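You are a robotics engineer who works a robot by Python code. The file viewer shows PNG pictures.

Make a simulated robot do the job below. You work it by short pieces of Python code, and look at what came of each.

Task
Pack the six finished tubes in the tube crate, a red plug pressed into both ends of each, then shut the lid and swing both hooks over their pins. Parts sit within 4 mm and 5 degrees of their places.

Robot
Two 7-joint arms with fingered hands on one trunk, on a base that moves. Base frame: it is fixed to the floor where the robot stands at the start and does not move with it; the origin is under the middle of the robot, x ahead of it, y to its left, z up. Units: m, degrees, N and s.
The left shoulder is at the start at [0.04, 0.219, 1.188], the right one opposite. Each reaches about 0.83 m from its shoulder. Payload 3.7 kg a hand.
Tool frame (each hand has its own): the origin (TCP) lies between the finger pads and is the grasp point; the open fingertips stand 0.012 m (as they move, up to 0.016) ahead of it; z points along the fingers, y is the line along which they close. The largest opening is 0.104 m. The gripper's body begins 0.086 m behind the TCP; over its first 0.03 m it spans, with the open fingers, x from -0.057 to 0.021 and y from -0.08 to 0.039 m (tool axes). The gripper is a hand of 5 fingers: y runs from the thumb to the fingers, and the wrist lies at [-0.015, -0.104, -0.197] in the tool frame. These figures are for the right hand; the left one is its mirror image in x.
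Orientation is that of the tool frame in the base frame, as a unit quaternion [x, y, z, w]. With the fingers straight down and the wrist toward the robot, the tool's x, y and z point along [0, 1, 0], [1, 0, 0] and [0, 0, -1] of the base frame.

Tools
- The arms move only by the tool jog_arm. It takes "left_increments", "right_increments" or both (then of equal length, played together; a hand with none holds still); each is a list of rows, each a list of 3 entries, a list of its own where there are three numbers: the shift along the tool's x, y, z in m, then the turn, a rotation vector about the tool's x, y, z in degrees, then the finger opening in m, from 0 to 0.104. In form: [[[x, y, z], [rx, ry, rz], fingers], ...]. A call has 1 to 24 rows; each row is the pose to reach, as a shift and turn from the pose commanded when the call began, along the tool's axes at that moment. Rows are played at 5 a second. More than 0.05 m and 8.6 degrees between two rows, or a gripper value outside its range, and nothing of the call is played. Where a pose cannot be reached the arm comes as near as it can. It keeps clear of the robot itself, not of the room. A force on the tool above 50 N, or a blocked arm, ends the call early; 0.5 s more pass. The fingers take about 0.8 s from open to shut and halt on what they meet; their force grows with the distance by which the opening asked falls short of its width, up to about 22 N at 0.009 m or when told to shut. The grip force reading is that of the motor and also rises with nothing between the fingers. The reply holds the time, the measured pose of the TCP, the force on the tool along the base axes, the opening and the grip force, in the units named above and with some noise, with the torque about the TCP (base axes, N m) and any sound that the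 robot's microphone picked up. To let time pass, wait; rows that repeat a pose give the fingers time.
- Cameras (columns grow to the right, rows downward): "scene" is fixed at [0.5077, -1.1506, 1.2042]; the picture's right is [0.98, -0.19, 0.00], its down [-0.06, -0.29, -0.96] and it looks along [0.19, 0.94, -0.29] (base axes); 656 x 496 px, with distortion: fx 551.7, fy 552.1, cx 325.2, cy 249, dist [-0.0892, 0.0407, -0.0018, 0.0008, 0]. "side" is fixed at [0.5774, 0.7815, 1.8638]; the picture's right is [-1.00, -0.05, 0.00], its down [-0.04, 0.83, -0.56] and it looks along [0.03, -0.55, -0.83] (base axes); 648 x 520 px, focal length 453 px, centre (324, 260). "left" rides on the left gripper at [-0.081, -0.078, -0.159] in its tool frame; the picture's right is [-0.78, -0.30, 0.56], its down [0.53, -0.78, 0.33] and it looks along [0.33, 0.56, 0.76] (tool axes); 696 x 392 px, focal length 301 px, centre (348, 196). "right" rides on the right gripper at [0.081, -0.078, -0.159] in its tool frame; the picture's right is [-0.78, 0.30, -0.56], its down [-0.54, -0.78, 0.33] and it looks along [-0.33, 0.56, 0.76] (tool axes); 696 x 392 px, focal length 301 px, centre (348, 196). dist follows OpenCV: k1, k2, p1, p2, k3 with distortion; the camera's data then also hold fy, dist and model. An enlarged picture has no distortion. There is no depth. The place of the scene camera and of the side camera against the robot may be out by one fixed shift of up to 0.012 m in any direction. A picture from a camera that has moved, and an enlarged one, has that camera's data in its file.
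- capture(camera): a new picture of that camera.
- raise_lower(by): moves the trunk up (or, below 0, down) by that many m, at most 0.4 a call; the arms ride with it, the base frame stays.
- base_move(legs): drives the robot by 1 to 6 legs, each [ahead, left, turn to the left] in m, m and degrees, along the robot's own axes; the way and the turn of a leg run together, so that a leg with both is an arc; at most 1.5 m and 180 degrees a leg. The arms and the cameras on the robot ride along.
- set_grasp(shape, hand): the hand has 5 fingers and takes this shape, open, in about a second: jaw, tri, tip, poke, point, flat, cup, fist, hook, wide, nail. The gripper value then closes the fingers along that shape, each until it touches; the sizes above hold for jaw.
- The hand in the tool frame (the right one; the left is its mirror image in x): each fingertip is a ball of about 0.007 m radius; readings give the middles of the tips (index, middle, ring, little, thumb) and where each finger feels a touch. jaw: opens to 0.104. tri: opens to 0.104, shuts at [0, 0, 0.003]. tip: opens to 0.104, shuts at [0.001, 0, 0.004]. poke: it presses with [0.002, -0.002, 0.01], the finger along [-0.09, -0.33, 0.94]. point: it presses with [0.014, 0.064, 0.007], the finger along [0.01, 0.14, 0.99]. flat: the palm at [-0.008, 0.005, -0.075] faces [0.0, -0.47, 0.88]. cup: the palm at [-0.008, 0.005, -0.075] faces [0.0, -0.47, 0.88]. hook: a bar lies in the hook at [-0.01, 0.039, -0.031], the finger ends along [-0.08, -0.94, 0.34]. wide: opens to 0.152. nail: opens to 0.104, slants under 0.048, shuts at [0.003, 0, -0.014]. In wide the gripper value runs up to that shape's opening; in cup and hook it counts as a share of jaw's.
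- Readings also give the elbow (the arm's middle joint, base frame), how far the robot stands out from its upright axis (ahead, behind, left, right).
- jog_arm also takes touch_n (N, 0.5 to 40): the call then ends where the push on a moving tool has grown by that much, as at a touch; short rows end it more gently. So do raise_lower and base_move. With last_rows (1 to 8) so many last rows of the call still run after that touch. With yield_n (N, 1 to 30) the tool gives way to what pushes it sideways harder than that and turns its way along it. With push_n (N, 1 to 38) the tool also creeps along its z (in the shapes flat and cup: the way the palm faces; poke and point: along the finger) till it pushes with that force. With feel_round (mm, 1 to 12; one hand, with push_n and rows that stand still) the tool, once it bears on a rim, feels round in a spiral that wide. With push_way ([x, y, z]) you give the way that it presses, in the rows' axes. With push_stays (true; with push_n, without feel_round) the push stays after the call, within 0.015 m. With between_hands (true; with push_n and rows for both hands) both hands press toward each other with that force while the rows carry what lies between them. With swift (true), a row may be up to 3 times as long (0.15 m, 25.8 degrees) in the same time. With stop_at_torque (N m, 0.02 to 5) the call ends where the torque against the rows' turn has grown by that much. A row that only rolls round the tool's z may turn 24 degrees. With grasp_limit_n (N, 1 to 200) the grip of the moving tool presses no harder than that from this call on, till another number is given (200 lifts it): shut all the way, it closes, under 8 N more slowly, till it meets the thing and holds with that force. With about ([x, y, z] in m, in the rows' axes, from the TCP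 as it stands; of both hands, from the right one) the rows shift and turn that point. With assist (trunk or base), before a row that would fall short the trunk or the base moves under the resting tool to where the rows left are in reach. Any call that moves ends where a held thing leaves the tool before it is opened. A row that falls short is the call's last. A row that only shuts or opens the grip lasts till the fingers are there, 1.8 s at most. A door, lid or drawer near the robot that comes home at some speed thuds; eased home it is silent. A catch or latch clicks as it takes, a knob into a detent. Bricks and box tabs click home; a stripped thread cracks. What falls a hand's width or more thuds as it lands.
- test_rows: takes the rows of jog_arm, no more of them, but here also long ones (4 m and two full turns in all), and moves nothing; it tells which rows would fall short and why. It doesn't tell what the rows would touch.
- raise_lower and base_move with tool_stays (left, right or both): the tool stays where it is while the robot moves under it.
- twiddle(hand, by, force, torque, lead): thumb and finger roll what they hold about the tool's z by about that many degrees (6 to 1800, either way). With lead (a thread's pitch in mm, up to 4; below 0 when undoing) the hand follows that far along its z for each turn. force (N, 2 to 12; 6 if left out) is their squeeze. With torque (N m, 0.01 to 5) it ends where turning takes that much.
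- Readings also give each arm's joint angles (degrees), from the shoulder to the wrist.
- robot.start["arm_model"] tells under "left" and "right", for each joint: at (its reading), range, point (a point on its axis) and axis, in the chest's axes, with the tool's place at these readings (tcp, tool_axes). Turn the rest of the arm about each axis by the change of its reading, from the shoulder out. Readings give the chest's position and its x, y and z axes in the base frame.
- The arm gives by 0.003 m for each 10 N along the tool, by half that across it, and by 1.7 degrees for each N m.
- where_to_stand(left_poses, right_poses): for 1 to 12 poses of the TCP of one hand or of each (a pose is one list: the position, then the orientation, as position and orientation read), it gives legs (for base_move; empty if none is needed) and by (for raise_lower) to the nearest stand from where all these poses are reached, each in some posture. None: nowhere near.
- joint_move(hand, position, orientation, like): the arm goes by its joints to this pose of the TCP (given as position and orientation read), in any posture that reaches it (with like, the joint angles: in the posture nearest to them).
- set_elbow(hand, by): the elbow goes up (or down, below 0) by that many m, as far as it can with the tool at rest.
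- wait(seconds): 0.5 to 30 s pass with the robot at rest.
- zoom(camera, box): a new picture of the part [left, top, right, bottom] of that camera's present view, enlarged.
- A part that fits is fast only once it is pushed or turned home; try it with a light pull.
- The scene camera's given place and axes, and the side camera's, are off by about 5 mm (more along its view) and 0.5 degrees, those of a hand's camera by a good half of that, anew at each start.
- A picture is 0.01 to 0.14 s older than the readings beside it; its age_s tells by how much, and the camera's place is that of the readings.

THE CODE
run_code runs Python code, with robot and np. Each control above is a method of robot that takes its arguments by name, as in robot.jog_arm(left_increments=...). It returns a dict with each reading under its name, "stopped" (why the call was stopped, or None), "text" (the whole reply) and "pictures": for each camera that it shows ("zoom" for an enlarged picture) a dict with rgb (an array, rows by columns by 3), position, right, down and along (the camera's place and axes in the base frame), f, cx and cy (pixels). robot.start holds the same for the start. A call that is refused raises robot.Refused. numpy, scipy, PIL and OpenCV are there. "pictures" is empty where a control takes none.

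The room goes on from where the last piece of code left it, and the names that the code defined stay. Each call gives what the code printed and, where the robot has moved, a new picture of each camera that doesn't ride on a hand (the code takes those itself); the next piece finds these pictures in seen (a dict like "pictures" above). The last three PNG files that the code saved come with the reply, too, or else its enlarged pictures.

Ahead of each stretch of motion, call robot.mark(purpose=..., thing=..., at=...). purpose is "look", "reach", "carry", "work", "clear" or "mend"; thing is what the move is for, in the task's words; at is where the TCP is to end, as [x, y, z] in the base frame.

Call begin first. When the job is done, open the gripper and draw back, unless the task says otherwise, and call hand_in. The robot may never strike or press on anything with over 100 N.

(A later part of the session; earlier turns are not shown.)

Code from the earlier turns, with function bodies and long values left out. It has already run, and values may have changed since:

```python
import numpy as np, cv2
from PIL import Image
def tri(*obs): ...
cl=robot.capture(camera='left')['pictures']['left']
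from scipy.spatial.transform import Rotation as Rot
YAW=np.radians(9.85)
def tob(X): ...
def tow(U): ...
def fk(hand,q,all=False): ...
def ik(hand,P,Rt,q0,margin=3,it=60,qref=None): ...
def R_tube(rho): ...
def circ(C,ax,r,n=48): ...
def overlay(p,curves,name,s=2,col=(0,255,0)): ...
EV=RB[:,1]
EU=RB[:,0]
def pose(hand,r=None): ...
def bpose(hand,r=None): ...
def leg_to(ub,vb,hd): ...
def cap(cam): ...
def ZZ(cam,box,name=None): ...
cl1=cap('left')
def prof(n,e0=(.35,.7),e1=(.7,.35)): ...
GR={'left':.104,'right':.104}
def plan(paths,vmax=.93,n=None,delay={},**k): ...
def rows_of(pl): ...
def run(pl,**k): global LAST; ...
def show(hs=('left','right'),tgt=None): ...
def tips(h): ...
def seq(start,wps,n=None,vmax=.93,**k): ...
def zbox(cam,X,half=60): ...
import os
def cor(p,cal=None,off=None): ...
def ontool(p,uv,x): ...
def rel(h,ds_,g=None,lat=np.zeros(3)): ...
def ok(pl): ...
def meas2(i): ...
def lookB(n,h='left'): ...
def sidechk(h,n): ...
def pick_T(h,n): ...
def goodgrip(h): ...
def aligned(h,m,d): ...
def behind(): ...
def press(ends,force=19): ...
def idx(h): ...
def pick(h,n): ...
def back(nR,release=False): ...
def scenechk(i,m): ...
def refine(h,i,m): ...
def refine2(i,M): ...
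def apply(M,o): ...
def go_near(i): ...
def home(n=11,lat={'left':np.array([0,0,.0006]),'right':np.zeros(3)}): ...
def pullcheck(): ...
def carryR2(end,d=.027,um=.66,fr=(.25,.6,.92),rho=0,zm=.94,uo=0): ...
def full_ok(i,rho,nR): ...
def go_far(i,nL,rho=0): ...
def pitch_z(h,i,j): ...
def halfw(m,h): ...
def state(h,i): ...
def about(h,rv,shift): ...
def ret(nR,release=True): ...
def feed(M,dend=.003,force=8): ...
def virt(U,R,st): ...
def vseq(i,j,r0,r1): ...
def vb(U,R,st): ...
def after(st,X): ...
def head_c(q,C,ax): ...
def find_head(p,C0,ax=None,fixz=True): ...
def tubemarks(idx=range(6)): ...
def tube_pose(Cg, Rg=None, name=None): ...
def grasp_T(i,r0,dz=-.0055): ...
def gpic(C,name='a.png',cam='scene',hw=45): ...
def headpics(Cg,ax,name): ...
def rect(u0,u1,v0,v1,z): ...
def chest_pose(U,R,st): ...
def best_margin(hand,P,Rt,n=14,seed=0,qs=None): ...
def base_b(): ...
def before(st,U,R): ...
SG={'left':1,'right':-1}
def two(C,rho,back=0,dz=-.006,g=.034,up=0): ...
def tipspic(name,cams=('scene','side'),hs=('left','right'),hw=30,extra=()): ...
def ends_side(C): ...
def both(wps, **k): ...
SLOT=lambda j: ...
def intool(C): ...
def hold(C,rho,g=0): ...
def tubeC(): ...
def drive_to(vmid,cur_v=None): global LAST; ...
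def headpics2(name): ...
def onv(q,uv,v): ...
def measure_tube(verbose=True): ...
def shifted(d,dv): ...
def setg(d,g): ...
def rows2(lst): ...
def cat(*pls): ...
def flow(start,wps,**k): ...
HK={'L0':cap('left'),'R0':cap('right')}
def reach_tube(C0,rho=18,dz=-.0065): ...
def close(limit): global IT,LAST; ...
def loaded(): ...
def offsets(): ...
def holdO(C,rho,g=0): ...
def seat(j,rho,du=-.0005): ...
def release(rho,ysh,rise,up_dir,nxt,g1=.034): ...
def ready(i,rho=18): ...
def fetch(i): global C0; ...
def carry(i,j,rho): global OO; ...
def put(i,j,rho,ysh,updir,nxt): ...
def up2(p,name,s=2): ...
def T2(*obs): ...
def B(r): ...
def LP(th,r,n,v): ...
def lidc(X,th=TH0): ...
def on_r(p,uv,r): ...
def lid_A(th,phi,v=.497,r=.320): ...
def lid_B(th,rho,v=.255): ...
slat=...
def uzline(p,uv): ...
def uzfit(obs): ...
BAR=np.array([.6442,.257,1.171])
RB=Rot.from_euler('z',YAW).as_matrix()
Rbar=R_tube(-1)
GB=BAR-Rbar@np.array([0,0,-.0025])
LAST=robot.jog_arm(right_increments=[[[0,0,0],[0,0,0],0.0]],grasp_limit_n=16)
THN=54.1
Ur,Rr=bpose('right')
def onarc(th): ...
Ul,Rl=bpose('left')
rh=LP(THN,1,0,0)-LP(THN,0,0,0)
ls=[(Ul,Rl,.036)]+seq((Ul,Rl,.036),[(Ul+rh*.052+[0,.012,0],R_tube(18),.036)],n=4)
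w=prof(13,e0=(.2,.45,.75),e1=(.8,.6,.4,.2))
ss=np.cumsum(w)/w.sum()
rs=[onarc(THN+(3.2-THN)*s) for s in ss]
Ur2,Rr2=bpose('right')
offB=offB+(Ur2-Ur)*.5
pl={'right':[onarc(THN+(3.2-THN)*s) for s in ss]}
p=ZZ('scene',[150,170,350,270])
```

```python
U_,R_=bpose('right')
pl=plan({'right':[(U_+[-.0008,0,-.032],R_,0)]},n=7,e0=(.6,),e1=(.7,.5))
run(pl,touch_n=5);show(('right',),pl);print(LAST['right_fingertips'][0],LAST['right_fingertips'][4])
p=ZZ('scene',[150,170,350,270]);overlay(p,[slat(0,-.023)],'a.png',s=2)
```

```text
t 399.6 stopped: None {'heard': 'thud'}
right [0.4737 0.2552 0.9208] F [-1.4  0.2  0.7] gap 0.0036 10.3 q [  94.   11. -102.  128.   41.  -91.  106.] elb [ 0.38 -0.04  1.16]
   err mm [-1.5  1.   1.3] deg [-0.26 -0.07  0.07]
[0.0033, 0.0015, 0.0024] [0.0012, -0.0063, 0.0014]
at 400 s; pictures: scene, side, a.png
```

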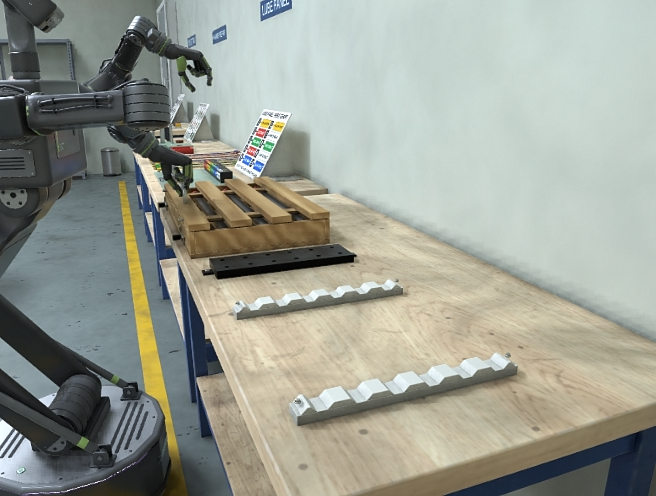

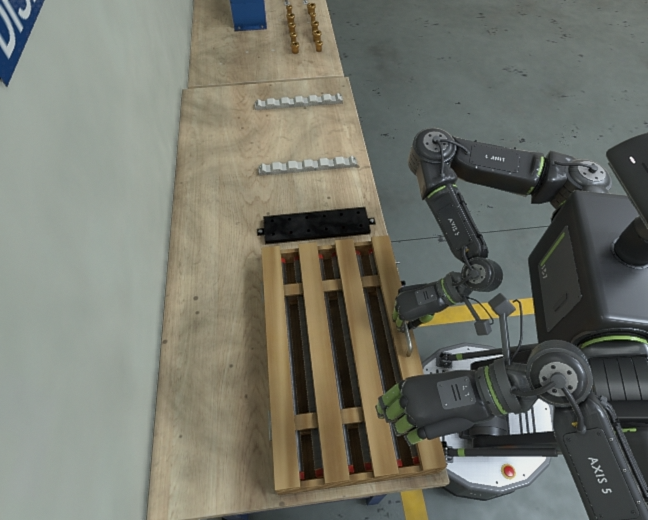

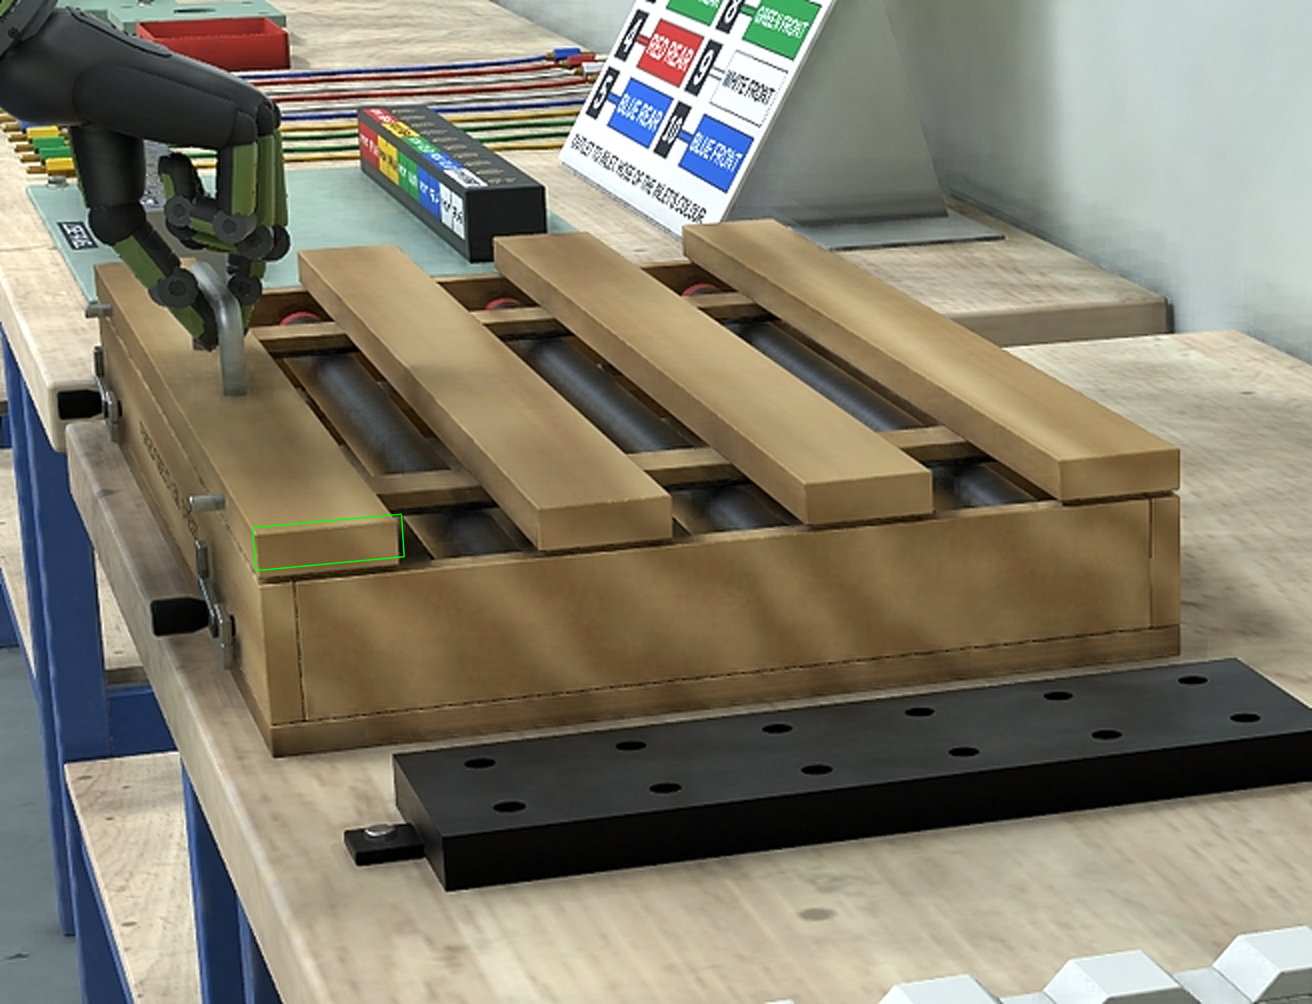

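```python
HK['R1']=cap('right');HK['L1']=cap('left')
Image.fromarray(np.concatenate([HK['L1']['rgb'],HK['R1']['rgb']],0).astype(np.uint8)).save('a.png')
for nm,cam,X,hw in [('sR','scene',[.44,.08,.868],18),('sL','scene',[.44,.48,.868],16),('dR','side',[.44,.08,.868],22),('dL','side',[.44,.48,.868],26),('rR','right',[.44,.08,.868],45),('lR','left',[.44,.08,.868],40)]:
    try: HK[nm]=ZZ(cam,zbox(cam,tow(X),hw))
    except Exception as e: print(nm,'not in view')
def grid(ps,name,s=1):
    ims=[cv2.resize(np.asarray(p['rgb']).astype(np.uint8),None,fx=s,fy=s,interpolation=cv2.INTER_CUBIC) for p in ps]
    Hh=max(i.shape[0] for i in ims);ims=[np.pad(i,((0,Hh-i.shape[0]),(0,0),(0,0))) for i in ims];Image.fromarray(np.concatenate(ims,1)).save(name)
grid([HK['sR'],HK['sL']],'b.png')
if 'rR' in HK: up2(HK['rR'],'c.png')
```

```text
lR not in view
at 400 s; pictures: a.png, b.png, c.png
```

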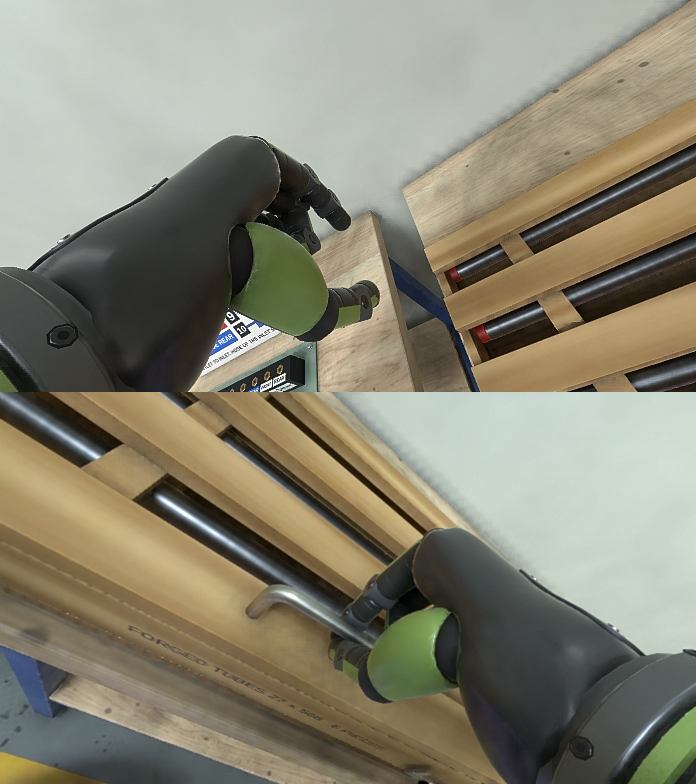

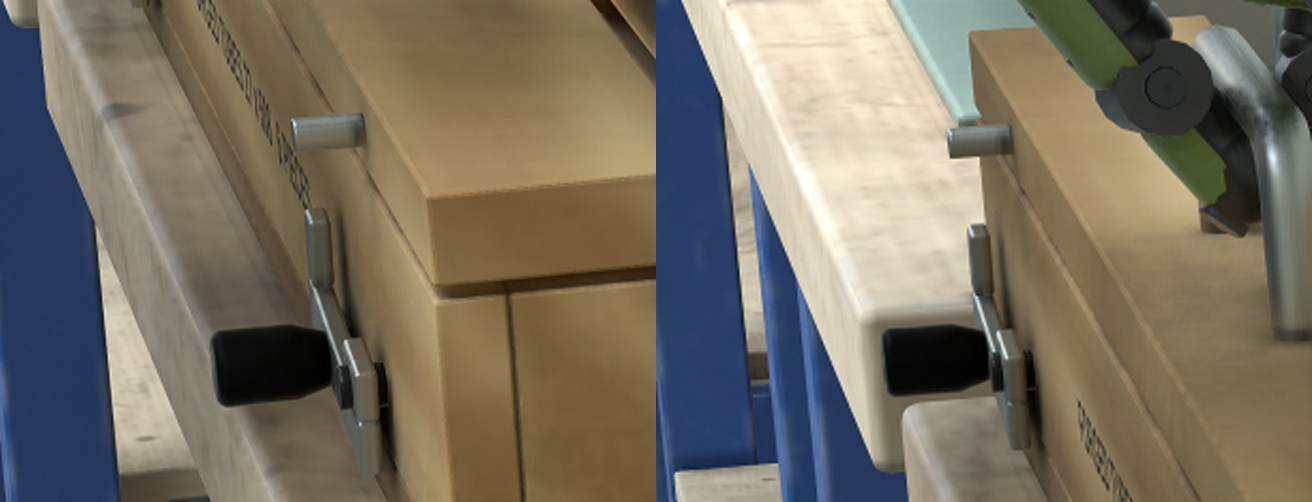

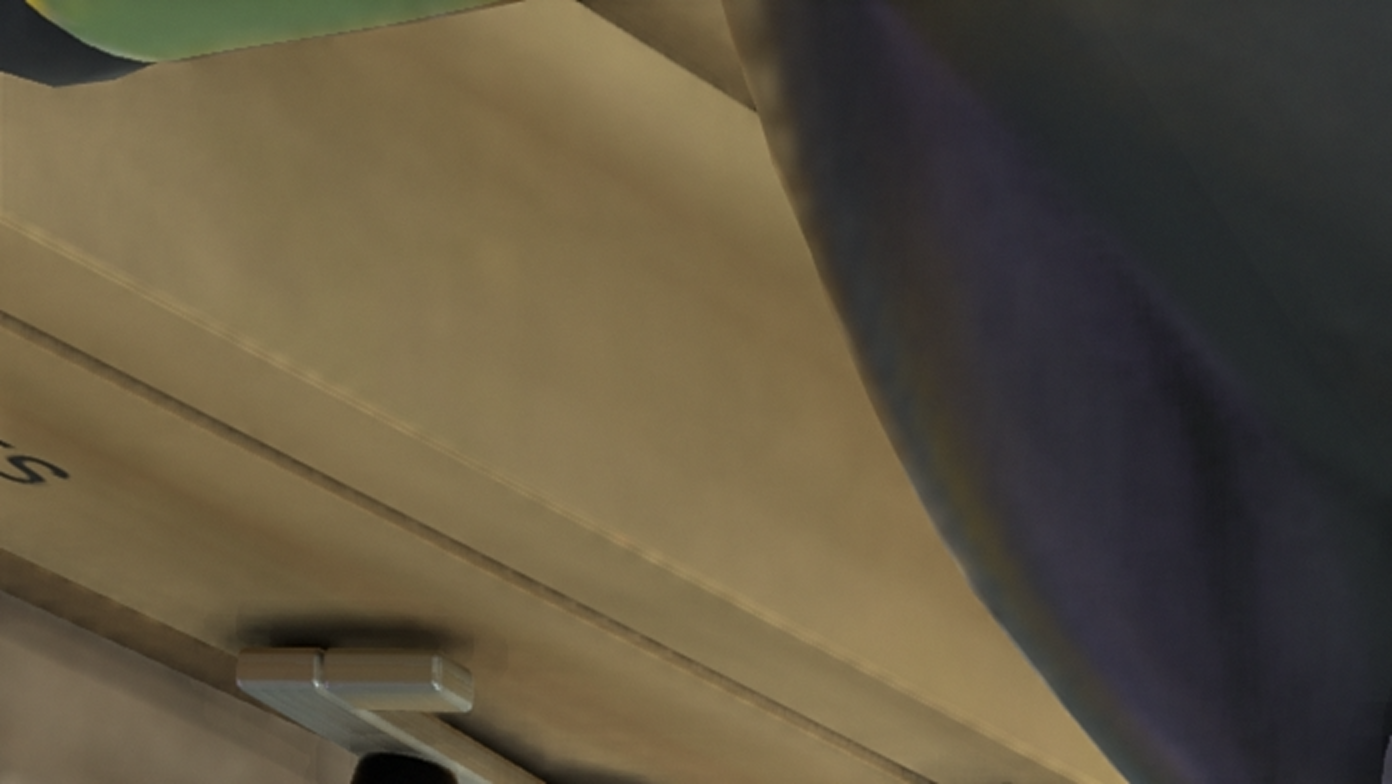

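```python
def crop(p,x0,y0,x1,y1,s):
    return cv2.resize(np.asarray(p['rgb']).astype(np.uint8)[y0:y1,x0:x1],None,fx=s,fy=s,interpolation=cv2.INTER_CUBIC)
Image.fromarray(np.concatenate([crop(cl,465,280,545,350,8),crop(cl1,285,322,365,392,8)],1)).save('a.png')
grid([HK['dR'],HK['dL']],'b.png')
```

```text
at 400 s; pictures: a.png, b.png
```

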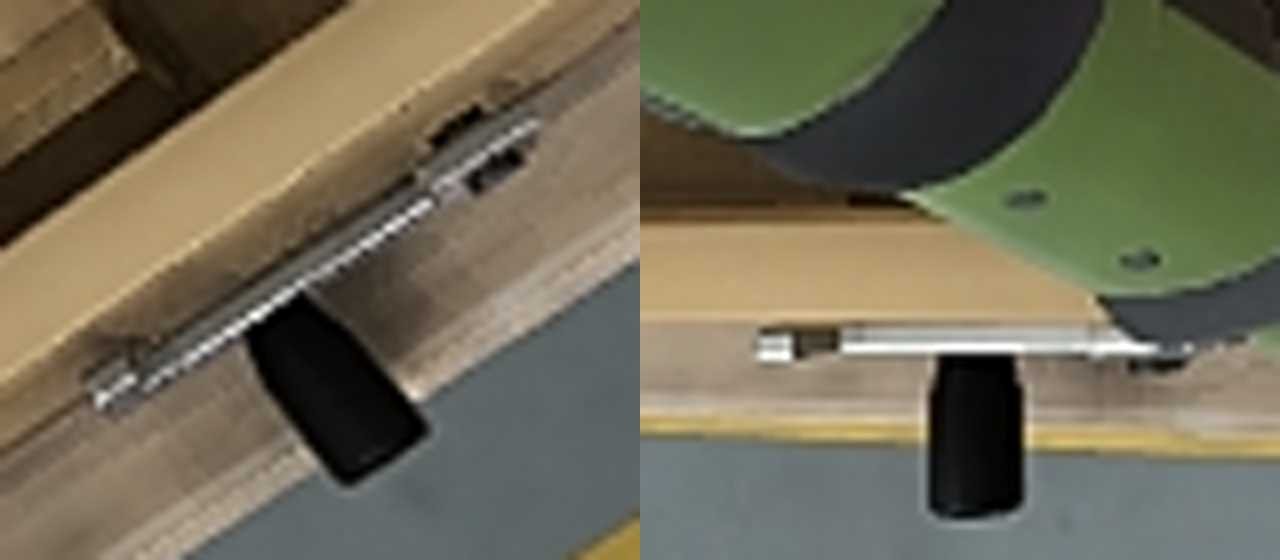

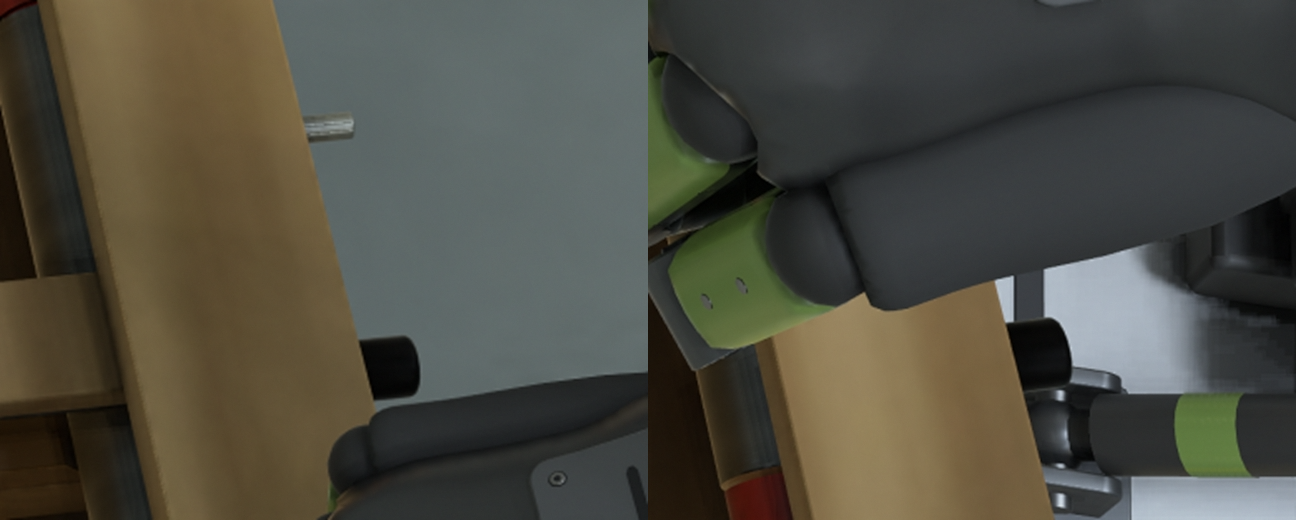

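```python
def c8(x,y,x0,y0): return ((x+.5)/8-.5+x0,(y+.5)/8-.5+y0)
def TT3(*obs):
    X,r=tri(*[(cor(p),u,v) for p,u,v in obs]);return tob(X).round(4),r
sR,sL,dR,dL=[HK[k] for k in('sR','sL','dR','dL')]
print('knob R end',TT3((sR,218,370),(dR,417,365)),TT3((sR,218,370),(cl,*c8(388,455,465,280))),TT3((sR,218,370),(cl1,*c8(976-640,512,285,322))))
print('knob L end',TT3((sL,230,364),(dL,1068-648,352)))
print('pin R tip',TT3((sR,295,135),(dR,354,124)))
print('bolt R',TT3((sR,343,385),(cl,*c8(497,176,465,280))),TT3((sR,343,385),(cl1,*c8(1155-640,366,285,322))))
print('nose top R',TT3((sR,316,212),(cl,*c8(108,385,465,280))),TT3((sR,316,212),(cl1,*c8(775-640,345,285,322))))
for nm,uv,v in [('pin L',(294,144),.4614),('bolt L',(339,371),.4614),('nose L',(322,227),.513)]: print(nm,tob(onv(cor(sL),uv,v)))
print('knob dia',tob(onv(cor(sR),(250,326),.088))-tob(onv(cor(sR),(252,405),.088)),'knob base',tob(onv(cor(sR),(328,357),.088)))
```

```text
knob R end (array([0.4194, 0.094 , 0.8437]), [0.0009, 0.0009]) (array([0.4204, 0.0935, 0.8436]), [0.0002, 0.0002]) (array([0.4199, 0.0952, 0.8433]), [0.0004, 0.0004])
knob L end (array([0.4184, 0.4952, 0.8439]), [0.0011, 0.0011])
pin R tip (array([0.4332, 0.0607, 0.8932]), [0.0006, 0.0006])
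bolt R (array([0.4384, 0.0609, 0.8474]), [0.0, 0.0]) (array([0.4383, 0.062 , 0.8471]), [0.0003, 0.0003])
nose top R (array([0.4414, 0.1126, 0.8662]), [0.0, 0.0]) (array([0.4415, 0.1126, 0.8662]), [0.0001, 0.0001])
pin L [0.4332 0.4614 0.8932]
bolt L [0.4378 0.4614 0.8475]
nose L [0.441  0.513  0.8666]
knob dia [ 0.0008 -0.      0.0146] knob base [0.4389 0.088  0.8455]
at 400 s; pictures: none, as the robot has not moved
```

```python
PV={'right':np.array([.061,.8473]),'left':np.array([.4614,.8473])};RK=.0335;A0=-6.3
def knob(h,a): return PV[h]+RK*np.array([np.cos(np.radians(a)),np.sin(np.radians(a))])
ITIP=np.array([0,.058,.003])
def tipto(X,rho,g=.104,yaw=0,tip=ITIP):
    R=Rot.from_euler('z',yaw,degrees=True).as_matrix()@R_tube(rho);return (np.array(X)-R@tip,R,g)
qs3=[np.array(x,float) for x in [(60,40,-80,100,0,-40,80),(20,30,-50,100,-20,-40,60),(0,20,-20,90,-40,-20,50),(90,40,-120,110,0,-60,110),(30,30,-90,90,-30,-30,100)]]
for st in [(-.10,.28,0,1.135),(-.05,.28,0,1.135),(0,.28,0,1.135)]:
    for rho in (55,72):
        out=[]
        for h in SG:
            for X in ([.4245,knob(h,A0)[0],.827],[.427,knob(h,77)[0]+.014,.877]):
                U_,R_,_=tipto(X,rho);o=best_margin(h,*chest_pose(U_,R_,st),qs=qs3)
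                out.append((h[0],[round(a) for a,b,c in o],list(map(int,o[0][1])) if o else None))
        print(st,rho);[print('    ',x) for x in out]
```

```text
(-0.1, 0.28, 0, 1.135) 55
     ('l', [38, 38, 38, 23, 20], [-10, 26, -22, 106, -83, -27, 103])
     ('l', [29, 29, 29, 29, 20], [-14, 11, -8, 115, -49, -15, 57])
     ('r', [38, 38, 38, 20, 18], [22, 46, -73, 106, -66, -65, 113])
     ('r', [29, 29, 29, 29, 20], [-14, 10, -9, 115, -50, -15, 57])
(-0.1, 0.28, 0, 1.135) 72
     ('l', [38, 37, 30, 16, 3], [17, 40, -68, 87, -93, -69, 134])
     ('l', [46, 46, 41, 16, 2], [19, 44, -68, 98, -86, -68, 125])
     ('r', [41, 41, 34, 14, 0], [18, 37, -69, 87, -92, -70, 131])
     ('r', [46, 46, 42, 16, 1], [20, 44, -68, 98, -86, -68, 125])
(-0.05, 0.28, 0, 1.135) 55
     ('l', [32, 32, 32, 18, 17], [-18, 30, -24, 112, -87, -33, 108])
     ('l', [22, 22, 22, 22, 17], [-15, 35, -27, 122, -71, -38, 92])
     ('r', [32, 32, 32, 16, 13], [-16, 28, -28, 112, -86, -36, 103])
     ('r', [22, 22, 22, 22, 17], [-24, 8, -6, 122, -54, -11, 58])
(-0.05, 0.28, 0, 1.135) 72
     ('l', [40, 40, 32, 9, 1], [12, 44, -70, 94, -94, -75, 132])
     ('l', [39, 39, 39, 9, 0], [-12, 30, -29, 105, -113, -44, 130])
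     ('r', [42, 39, 36, 8, 1], [11, 40, -68, 94, -95, -73, 128])
     ('r', [39, 39, 39, 9, 0], [15, 47, -71, 105, -88, -74, 122])
(0, 0.28, 0, 1.135) 55
     ('l', [27, 27, 27, 12, 12], [-27, 34, -25, 117, -94, -38, 112])
     ('l', [17, 17, 17, 17, 12], [-34, 2, -1, 127, -60, -3, 60])
     ('r', [27, 27, 27, 9, 6], [-24, 32, -30, 117, -92, -40, 107])
     ('r', [17, 17, 17, 17, 11], [-34, 1, -2, 127, -61, -3, 60])
(0, 0.28, 0, 1.135) 72
     ('l', [37, 34, 33, 3, 0], [5, 47, -69, 99, -98, -78, 130])
     ('l', [34, 34, 34, 3, 0], [-20, 33, -30, 110, -115, -49, 129])
     ('r', [37, 37, 34, 1, 0], [-16, 29, -36, 99, -121, -56, 135])
     ('r', [34, 34, 34, 2, 0], [11, 50, -75, 110, -92, -80, 121])
at 400 s; pictures: none, as the robot has not moved
```

```python
U_,R_=bpose('right')
rs=[(U_,R_,.026)]+seq((U_,R_,.026),[(U_+[-.004,0,.03],R_,.028),(U_+[-.012,-.012,.062],R_tube(16),.04)],n=4)
robot.mark(purpose='clear',thing='handle of the lid',at=list(map(float,tow(rs[-1][0]))))
pl={'right':rs}
assert ok(pl)
run(pl);show(('right',),pl)
ST5=(-.09,.285,0)
robot.mark(purpose='reach',thing='both hooks of the tube crate',at=list(map(float,tow(tipto([.4245,.097,.827],62)[0]))))
LAST=robot.base_move(legs=[leg_to(*ST5)]);show();print(base_b())
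RHO=62
def ftip(h,a,gap=0,u=.4245,lag=0):
    k=knob(h,a);d=np.radians(a-90+lag);return np.array([u,*(k+(.0143+gap)*np.array([np.cos(d),np.sin(d)]))])
pre={h:tipto(ftip(h,A0,.004,.385,22),RHO) for h in SG};print({h:pre[h][0] for h in SG})
pl=plan({h:[pre[h]] for h in SG});ok(pl)
```

```text
5 ['every row is in reach']
t 401.7 stopped: None {}
right [0.4627 0.2428 0.982 ] F [-0.1 -0.3 -0.5] gap 0.0402 0.1 q [100.  13. -97. 136.  44. -97. 108.] elb [ 0.37 -0.05  1.19]
   err mm [ 0.9 -0.4 -0.8] deg [-0.17 -0.06  0.04]
t 403.9 stopped: None {}
left [0.3096 0.611  1.1959] F [-0.1  1.3 -1. ] gap 0.0374 0.0 q [ 151.   75. -106.  129.   78.  -92.   63.] elb [0.01 0.81 1.23]
right [0.2691 0.3279 0.9825] F [ 0.  -0.4 -0.7] gap 0.0401 0.2 q [101.  13. -97. 136.  44. -97. 108.] elb [0.26 0.02 1.19]
[-0.0884  0.2856  0.15  ]
{'left': array([0.3551, 0.4996, 0.7762]), 'right': array([0.3551, 0.0992, 0.7762])}
12 ['left hand would fall short: row 3, 4, 5, 6, 7, 8, 9, 10, 11, 12 (row 3: joint 4 at its end (1 is at the shoulder); short by 0.011 m and 1.0 degrees; another posture of the arm reaches the last pose; with assist the robot looks for a place from which the rows are in reach)']
at 404 s; pictures: scene, side
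```

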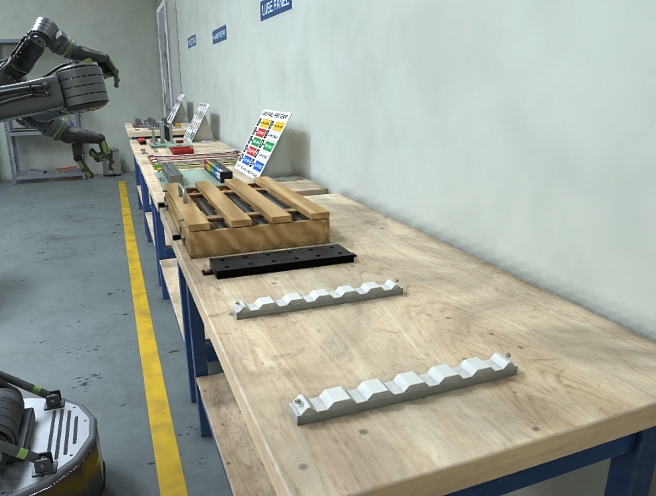

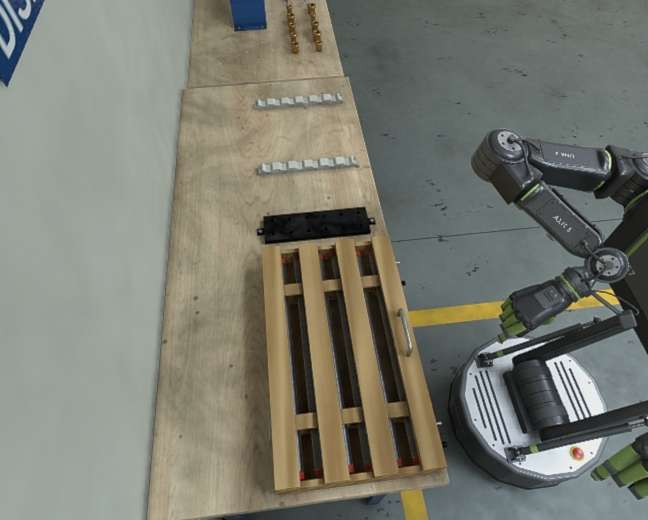

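```python
def yawR(yaw,rho): return Rot.from_euler('z',yaw,degrees=True).as_matrix()@R_tube(rho)
pl=plan({'left':[(np.array([.36,.565,1.03]),yawR(9,14),.05),(np.array([.355,.52,.87]),yawR(3,32),.08),pre['left']],'right':[(np.array([.33,.2,.865]),yawR(7,30),.075),pre['right']]})
ok(pl)
for h in SG:
    q=np.array(LAST[h+'_joint angles']);b=base_b()
    for U_,R_,g in pl[h]:
        q,e=ik(h,*chest_pose(U_,R_,(*b,1.135)),q)
    print(h,q.round(),e,fk(h,q,True)[2][3])
    print([(U_+R_@[0,.007+g/2,.003]).round(3)[[0,2]].tolist() for U_,R_,g in pl[h]])
for h in SG:
    sq=[(U_,R_) for U_,R_,g in pl[h][2::3]]+[pre[h][:2]]+[tipto(ftip(h,a),RHO)[:2] for a in (A0,20,50,80)]
    print(h,[l for l in robot.test_rows(**rows_of({h:[(U_,R_,.104) for U_,R_ in sq]}))['text'].split('\n') if 'fingertips' not in l])
```

```text
14 ['every row is in reach']
left [  60.   41. -136.  105.  -56. -104.  136.] 1.6338069191933134e-06 [ 0.2456  0.4173 -0.1351]
[[0.34, 1.187], [0.353, 1.16], [0.37, 1.121], [0.384, 1.081], [0.391, 1.04], [0.393, 1.0], [0.395, 0.962], [0.396, 0.926], [0.396, 0.892], [0.396, 0.866], [0.394, 0.848], [0.391, 0.835], [0.387, 0.829], [0.385, 0.827]]
right [  64.   33. -142.  105.  -49. -111.  137.] 9.285061426377263e-07 [ 0.2754 -0.3819 -0.1333]
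[[0.3, 0.981], [0.31, 0.968], [0.324, 0.95], [0.338, 0.932], [0.35, 0.915], [0.362, 0.898], [0.371, 0.882], [0.379, 0.867], [0.384, 0.855], [0.387, 0.846], [0.389, 0.839], [0.388, 0.833], [0.386, 0.829], [0.385, 0.827]]
left ['every row is in reach']
right ['every row is in reach']
at 404 s; pictures: scene, side
```

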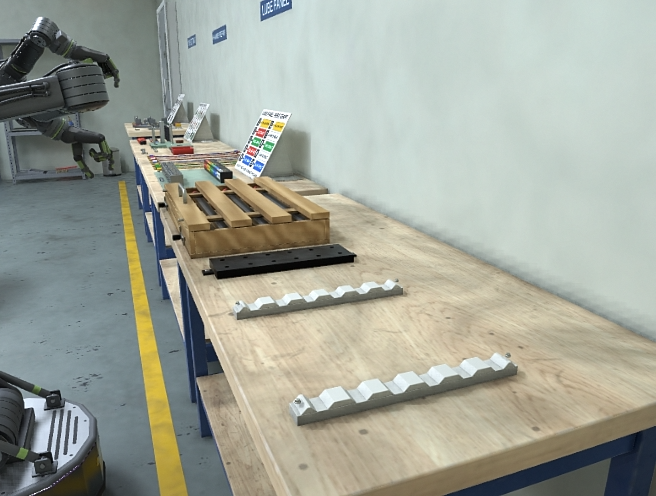

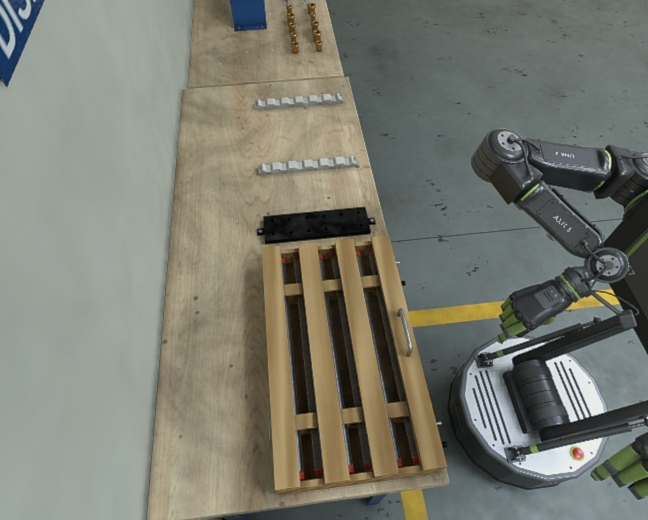

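```python
run(pl);show(tgt=pl)
print({h:tob(tips(h)[0]) for h in SG},{h:LAST[h+'_fingertips'][0] for h in SG})
def hookcurves(h,a):
    k=knob(h,a);return [circ(tow([u,*k]),EU,.0073) for u in (.4195,.433)]+[tow([.438,*PV[h]]),circ(tow([.4332,PV[h][0],.8932]),EU,.003)]
def hookpics(name,a=None,hw=60):
    ims=[]
    for h in SG:
        p=ZZ(h,zbox(h,tow([.425,PV[h][0]+.02,.858]),hw));HK['z'+h]=p
        overlay(p,hookcurves(h,A0 if a is None else a)+[tips(h)[0]],'t.png',s=2);ims.append(np.array(Image.open('t.png')))
    os.remove('t.png');m=min(i.shape[1] for i in ims);Image.fromarray(np.concatenate([i[:,:m] for i in ims],0)).save(name)
def scenehook(name,a=None):
    p=ZZ('scene',[125,190,215,258]);overlay(p,[tips(h)[0] for h in SG]+sum([hookcurves(h,A0 if a is None else a) for h in SG],[]),name,s=2);return p
try: hookpics('a.png')
except Exception as e:
    print(e);Image.fromarray(np.concatenate([cap('left')['rgb'],cap('right')['rgb']],0).astype(np.uint8)).save('a.png')
ps_=scenehook('b.png')
```

```text
t 407.9 stopped: None {}
left [0.3556 0.5024 0.774 ] F [-1.  -0.5 -0.3] gap 0.1038 0.1 q [  49.   47. -120.  104.  -64.  -95.  131.] elb [0.12 0.72 0.98]
   err mm [ 0.5  2.7 -2.2] deg [0.   0.1  0.08]
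right [0.3573 0.1002 0.7769] F [-0.5 -0.3 -0.5] gap 0.1001 0.0 q [  48.   43. -119.  104.  -63.  -96.  127.] elb [ 0.12 -0.14  0.97]
   err mm [2.2 0.9 0.7] deg [-0.03 -0.01 -0.03]
{'left': array([0.3848, 0.5023, 0.8241]), 'right': array([0.3868, 0.0998, 0.826 ])} {'left': [-0.0001, 0.058, 0.0022], 'right': [-0.0004, 0.0572, 0.003]}
at 408 s; pictures: scene, side, a.png, b.png
```

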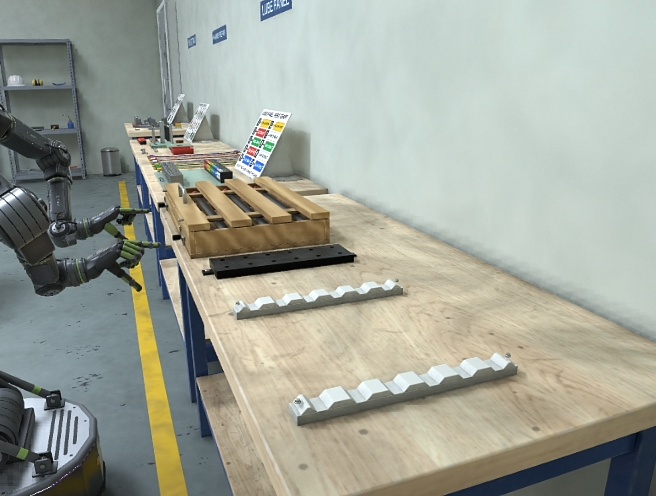

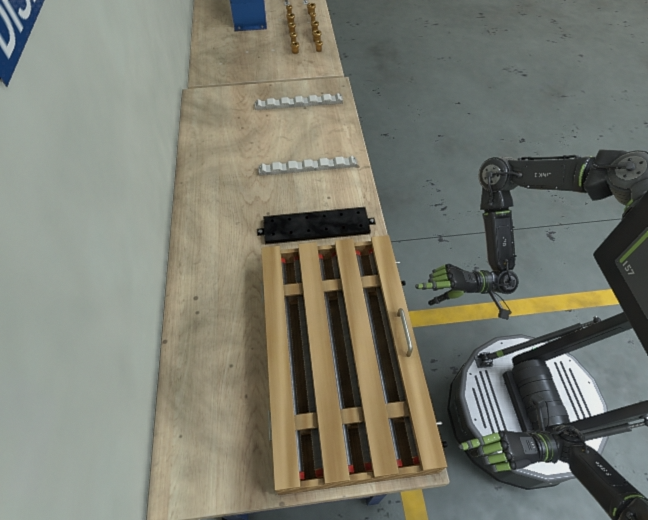

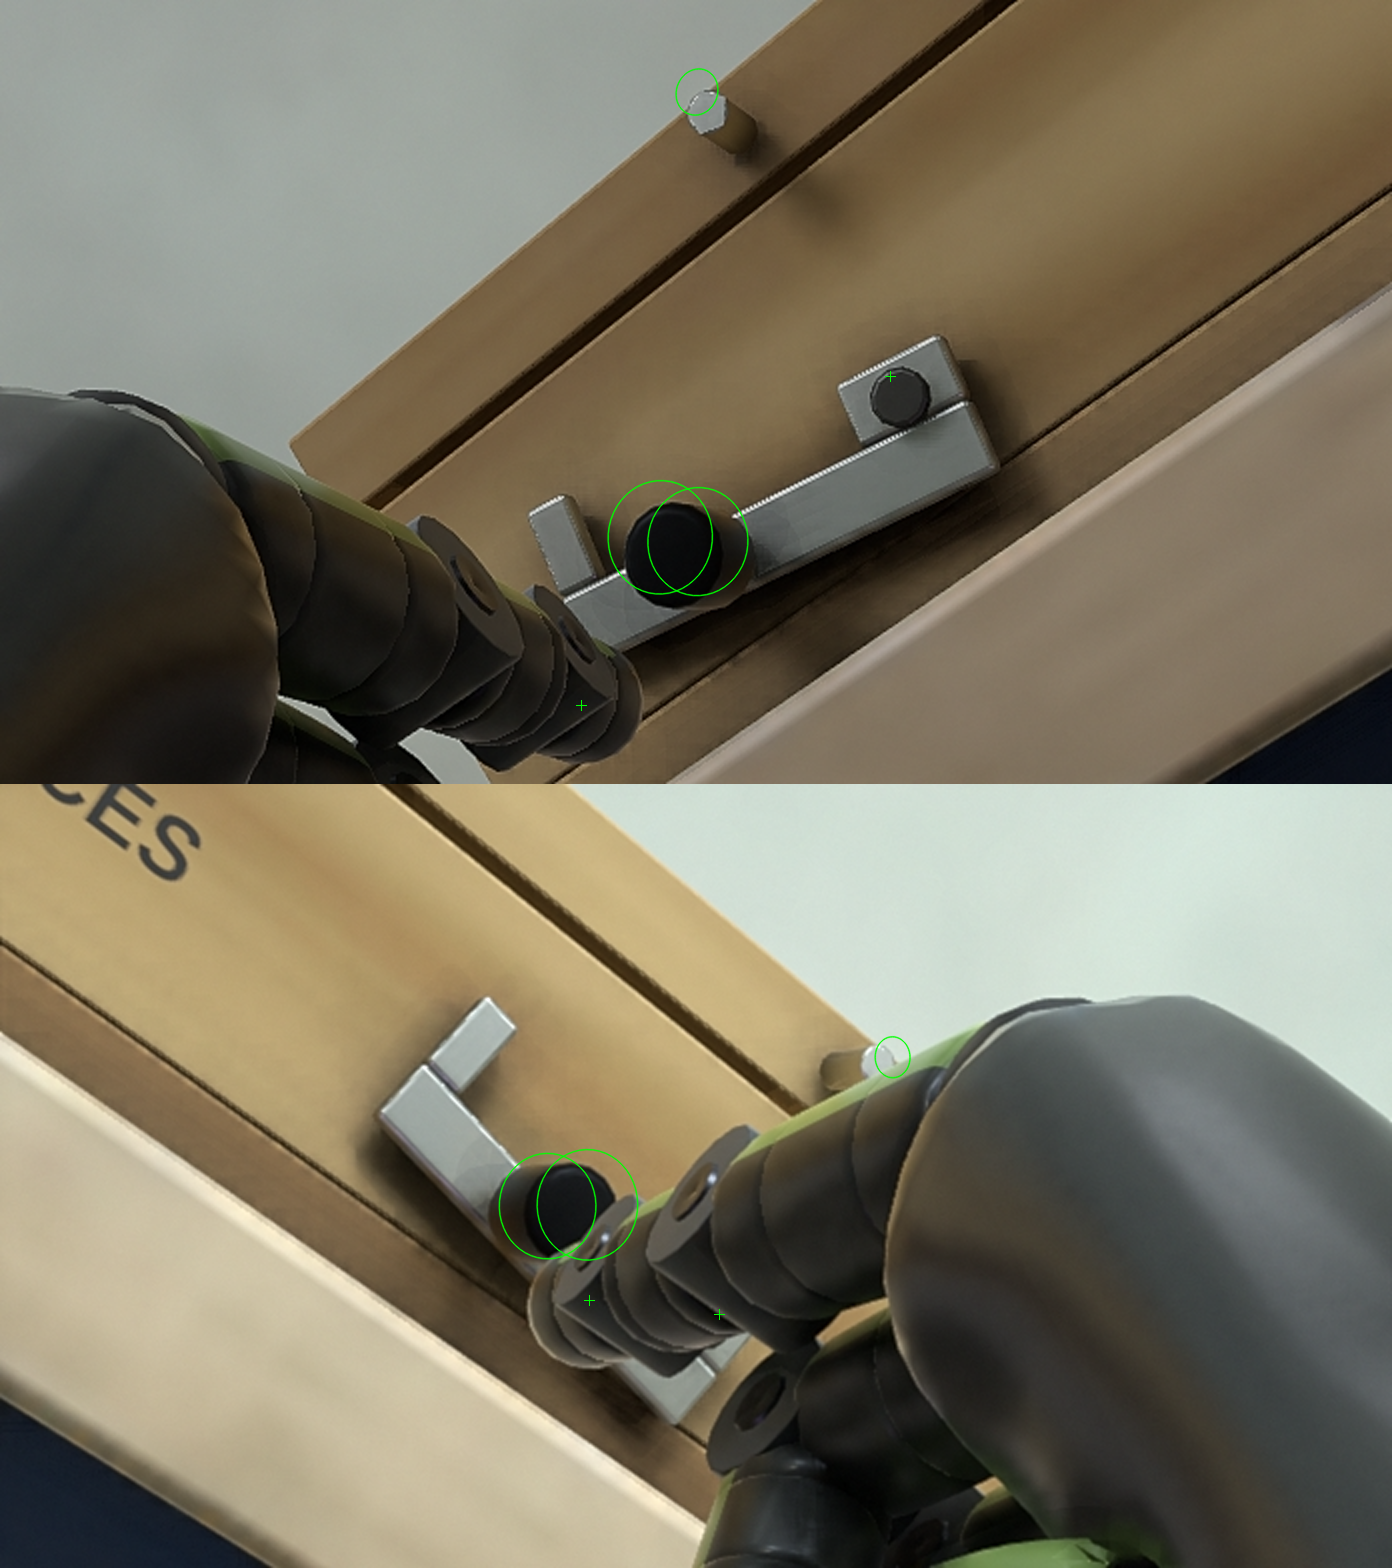

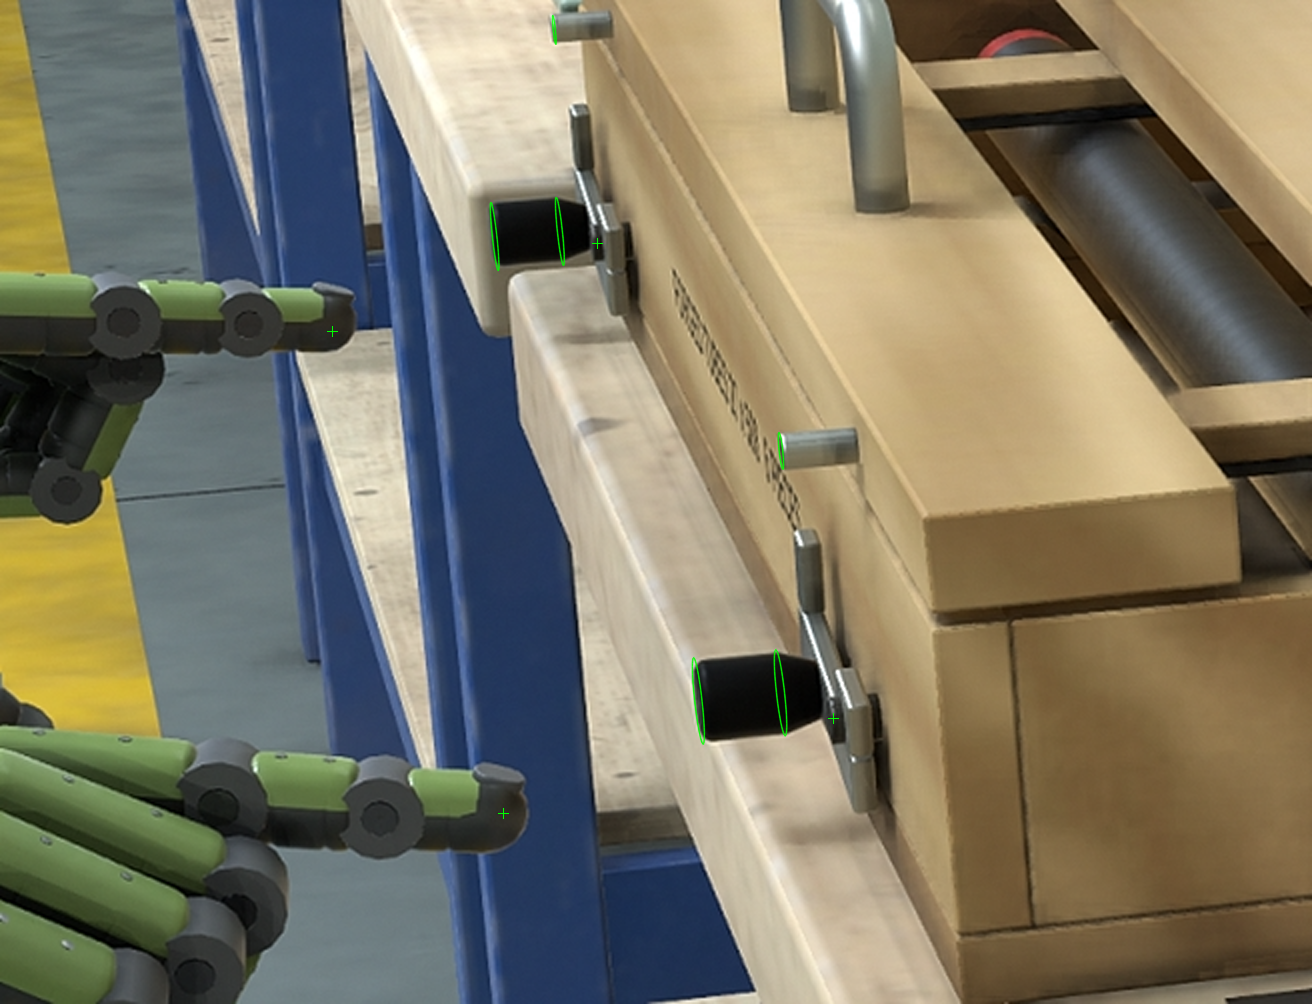

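```python
TO={'left':np.array([0,0,.0027]),'right':np.array([0,-.001,.001])}   # true minus read
def fpose(h,X): return tipto(np.array(X)-TO[h],RHO,tip=np.array([0,.0578,.0027]))
pl=plan({h:[fpose(h,[.4235,knob(h,A0)[0]+.003,.8253])] for h in SG},n=5,e1=(.6,.3))
run(pl,touch_n=4);show(tgt=pl);print({h:tob(tips(h)[0])+TO[h] for h in SG})
hookpics('a.png',hw=50);ps_=scenehook('b.png')
```

```text
t 409.9 stopped: None {'right_touch': [[0.0002, 0.0574, 0.0086], None, None, None, None]}
left [0.3938 0.4961 0.7737] F [0.4 1.1 0.6] gap 0.104 0.0 q [  50.   45. -117.  100.  -62.  -90.  132.] elb [0.13 0.71 0.98]
   err mm [-0.2 -1.6  0.9] deg [-0.02 -0.12  0.08]
right [0.3946 0.0975 0.7732] F [-0.2  0.3  0.3] gap 0.1001 0.0 q [  50.   42. -116.   99.  -61.  -91.  130.] elb [ 0.13 -0.13  0.97]
   err mm [ 0.6 -0.8 -1.3] deg [-0.03 -0.01 -0.03]
{'left': array([0.4228, 0.496 , 0.8266]), 'right': array([0.4241, 0.0961, 0.8233])}
at 410 s; pictures: scene, side, a.png, b.png
```

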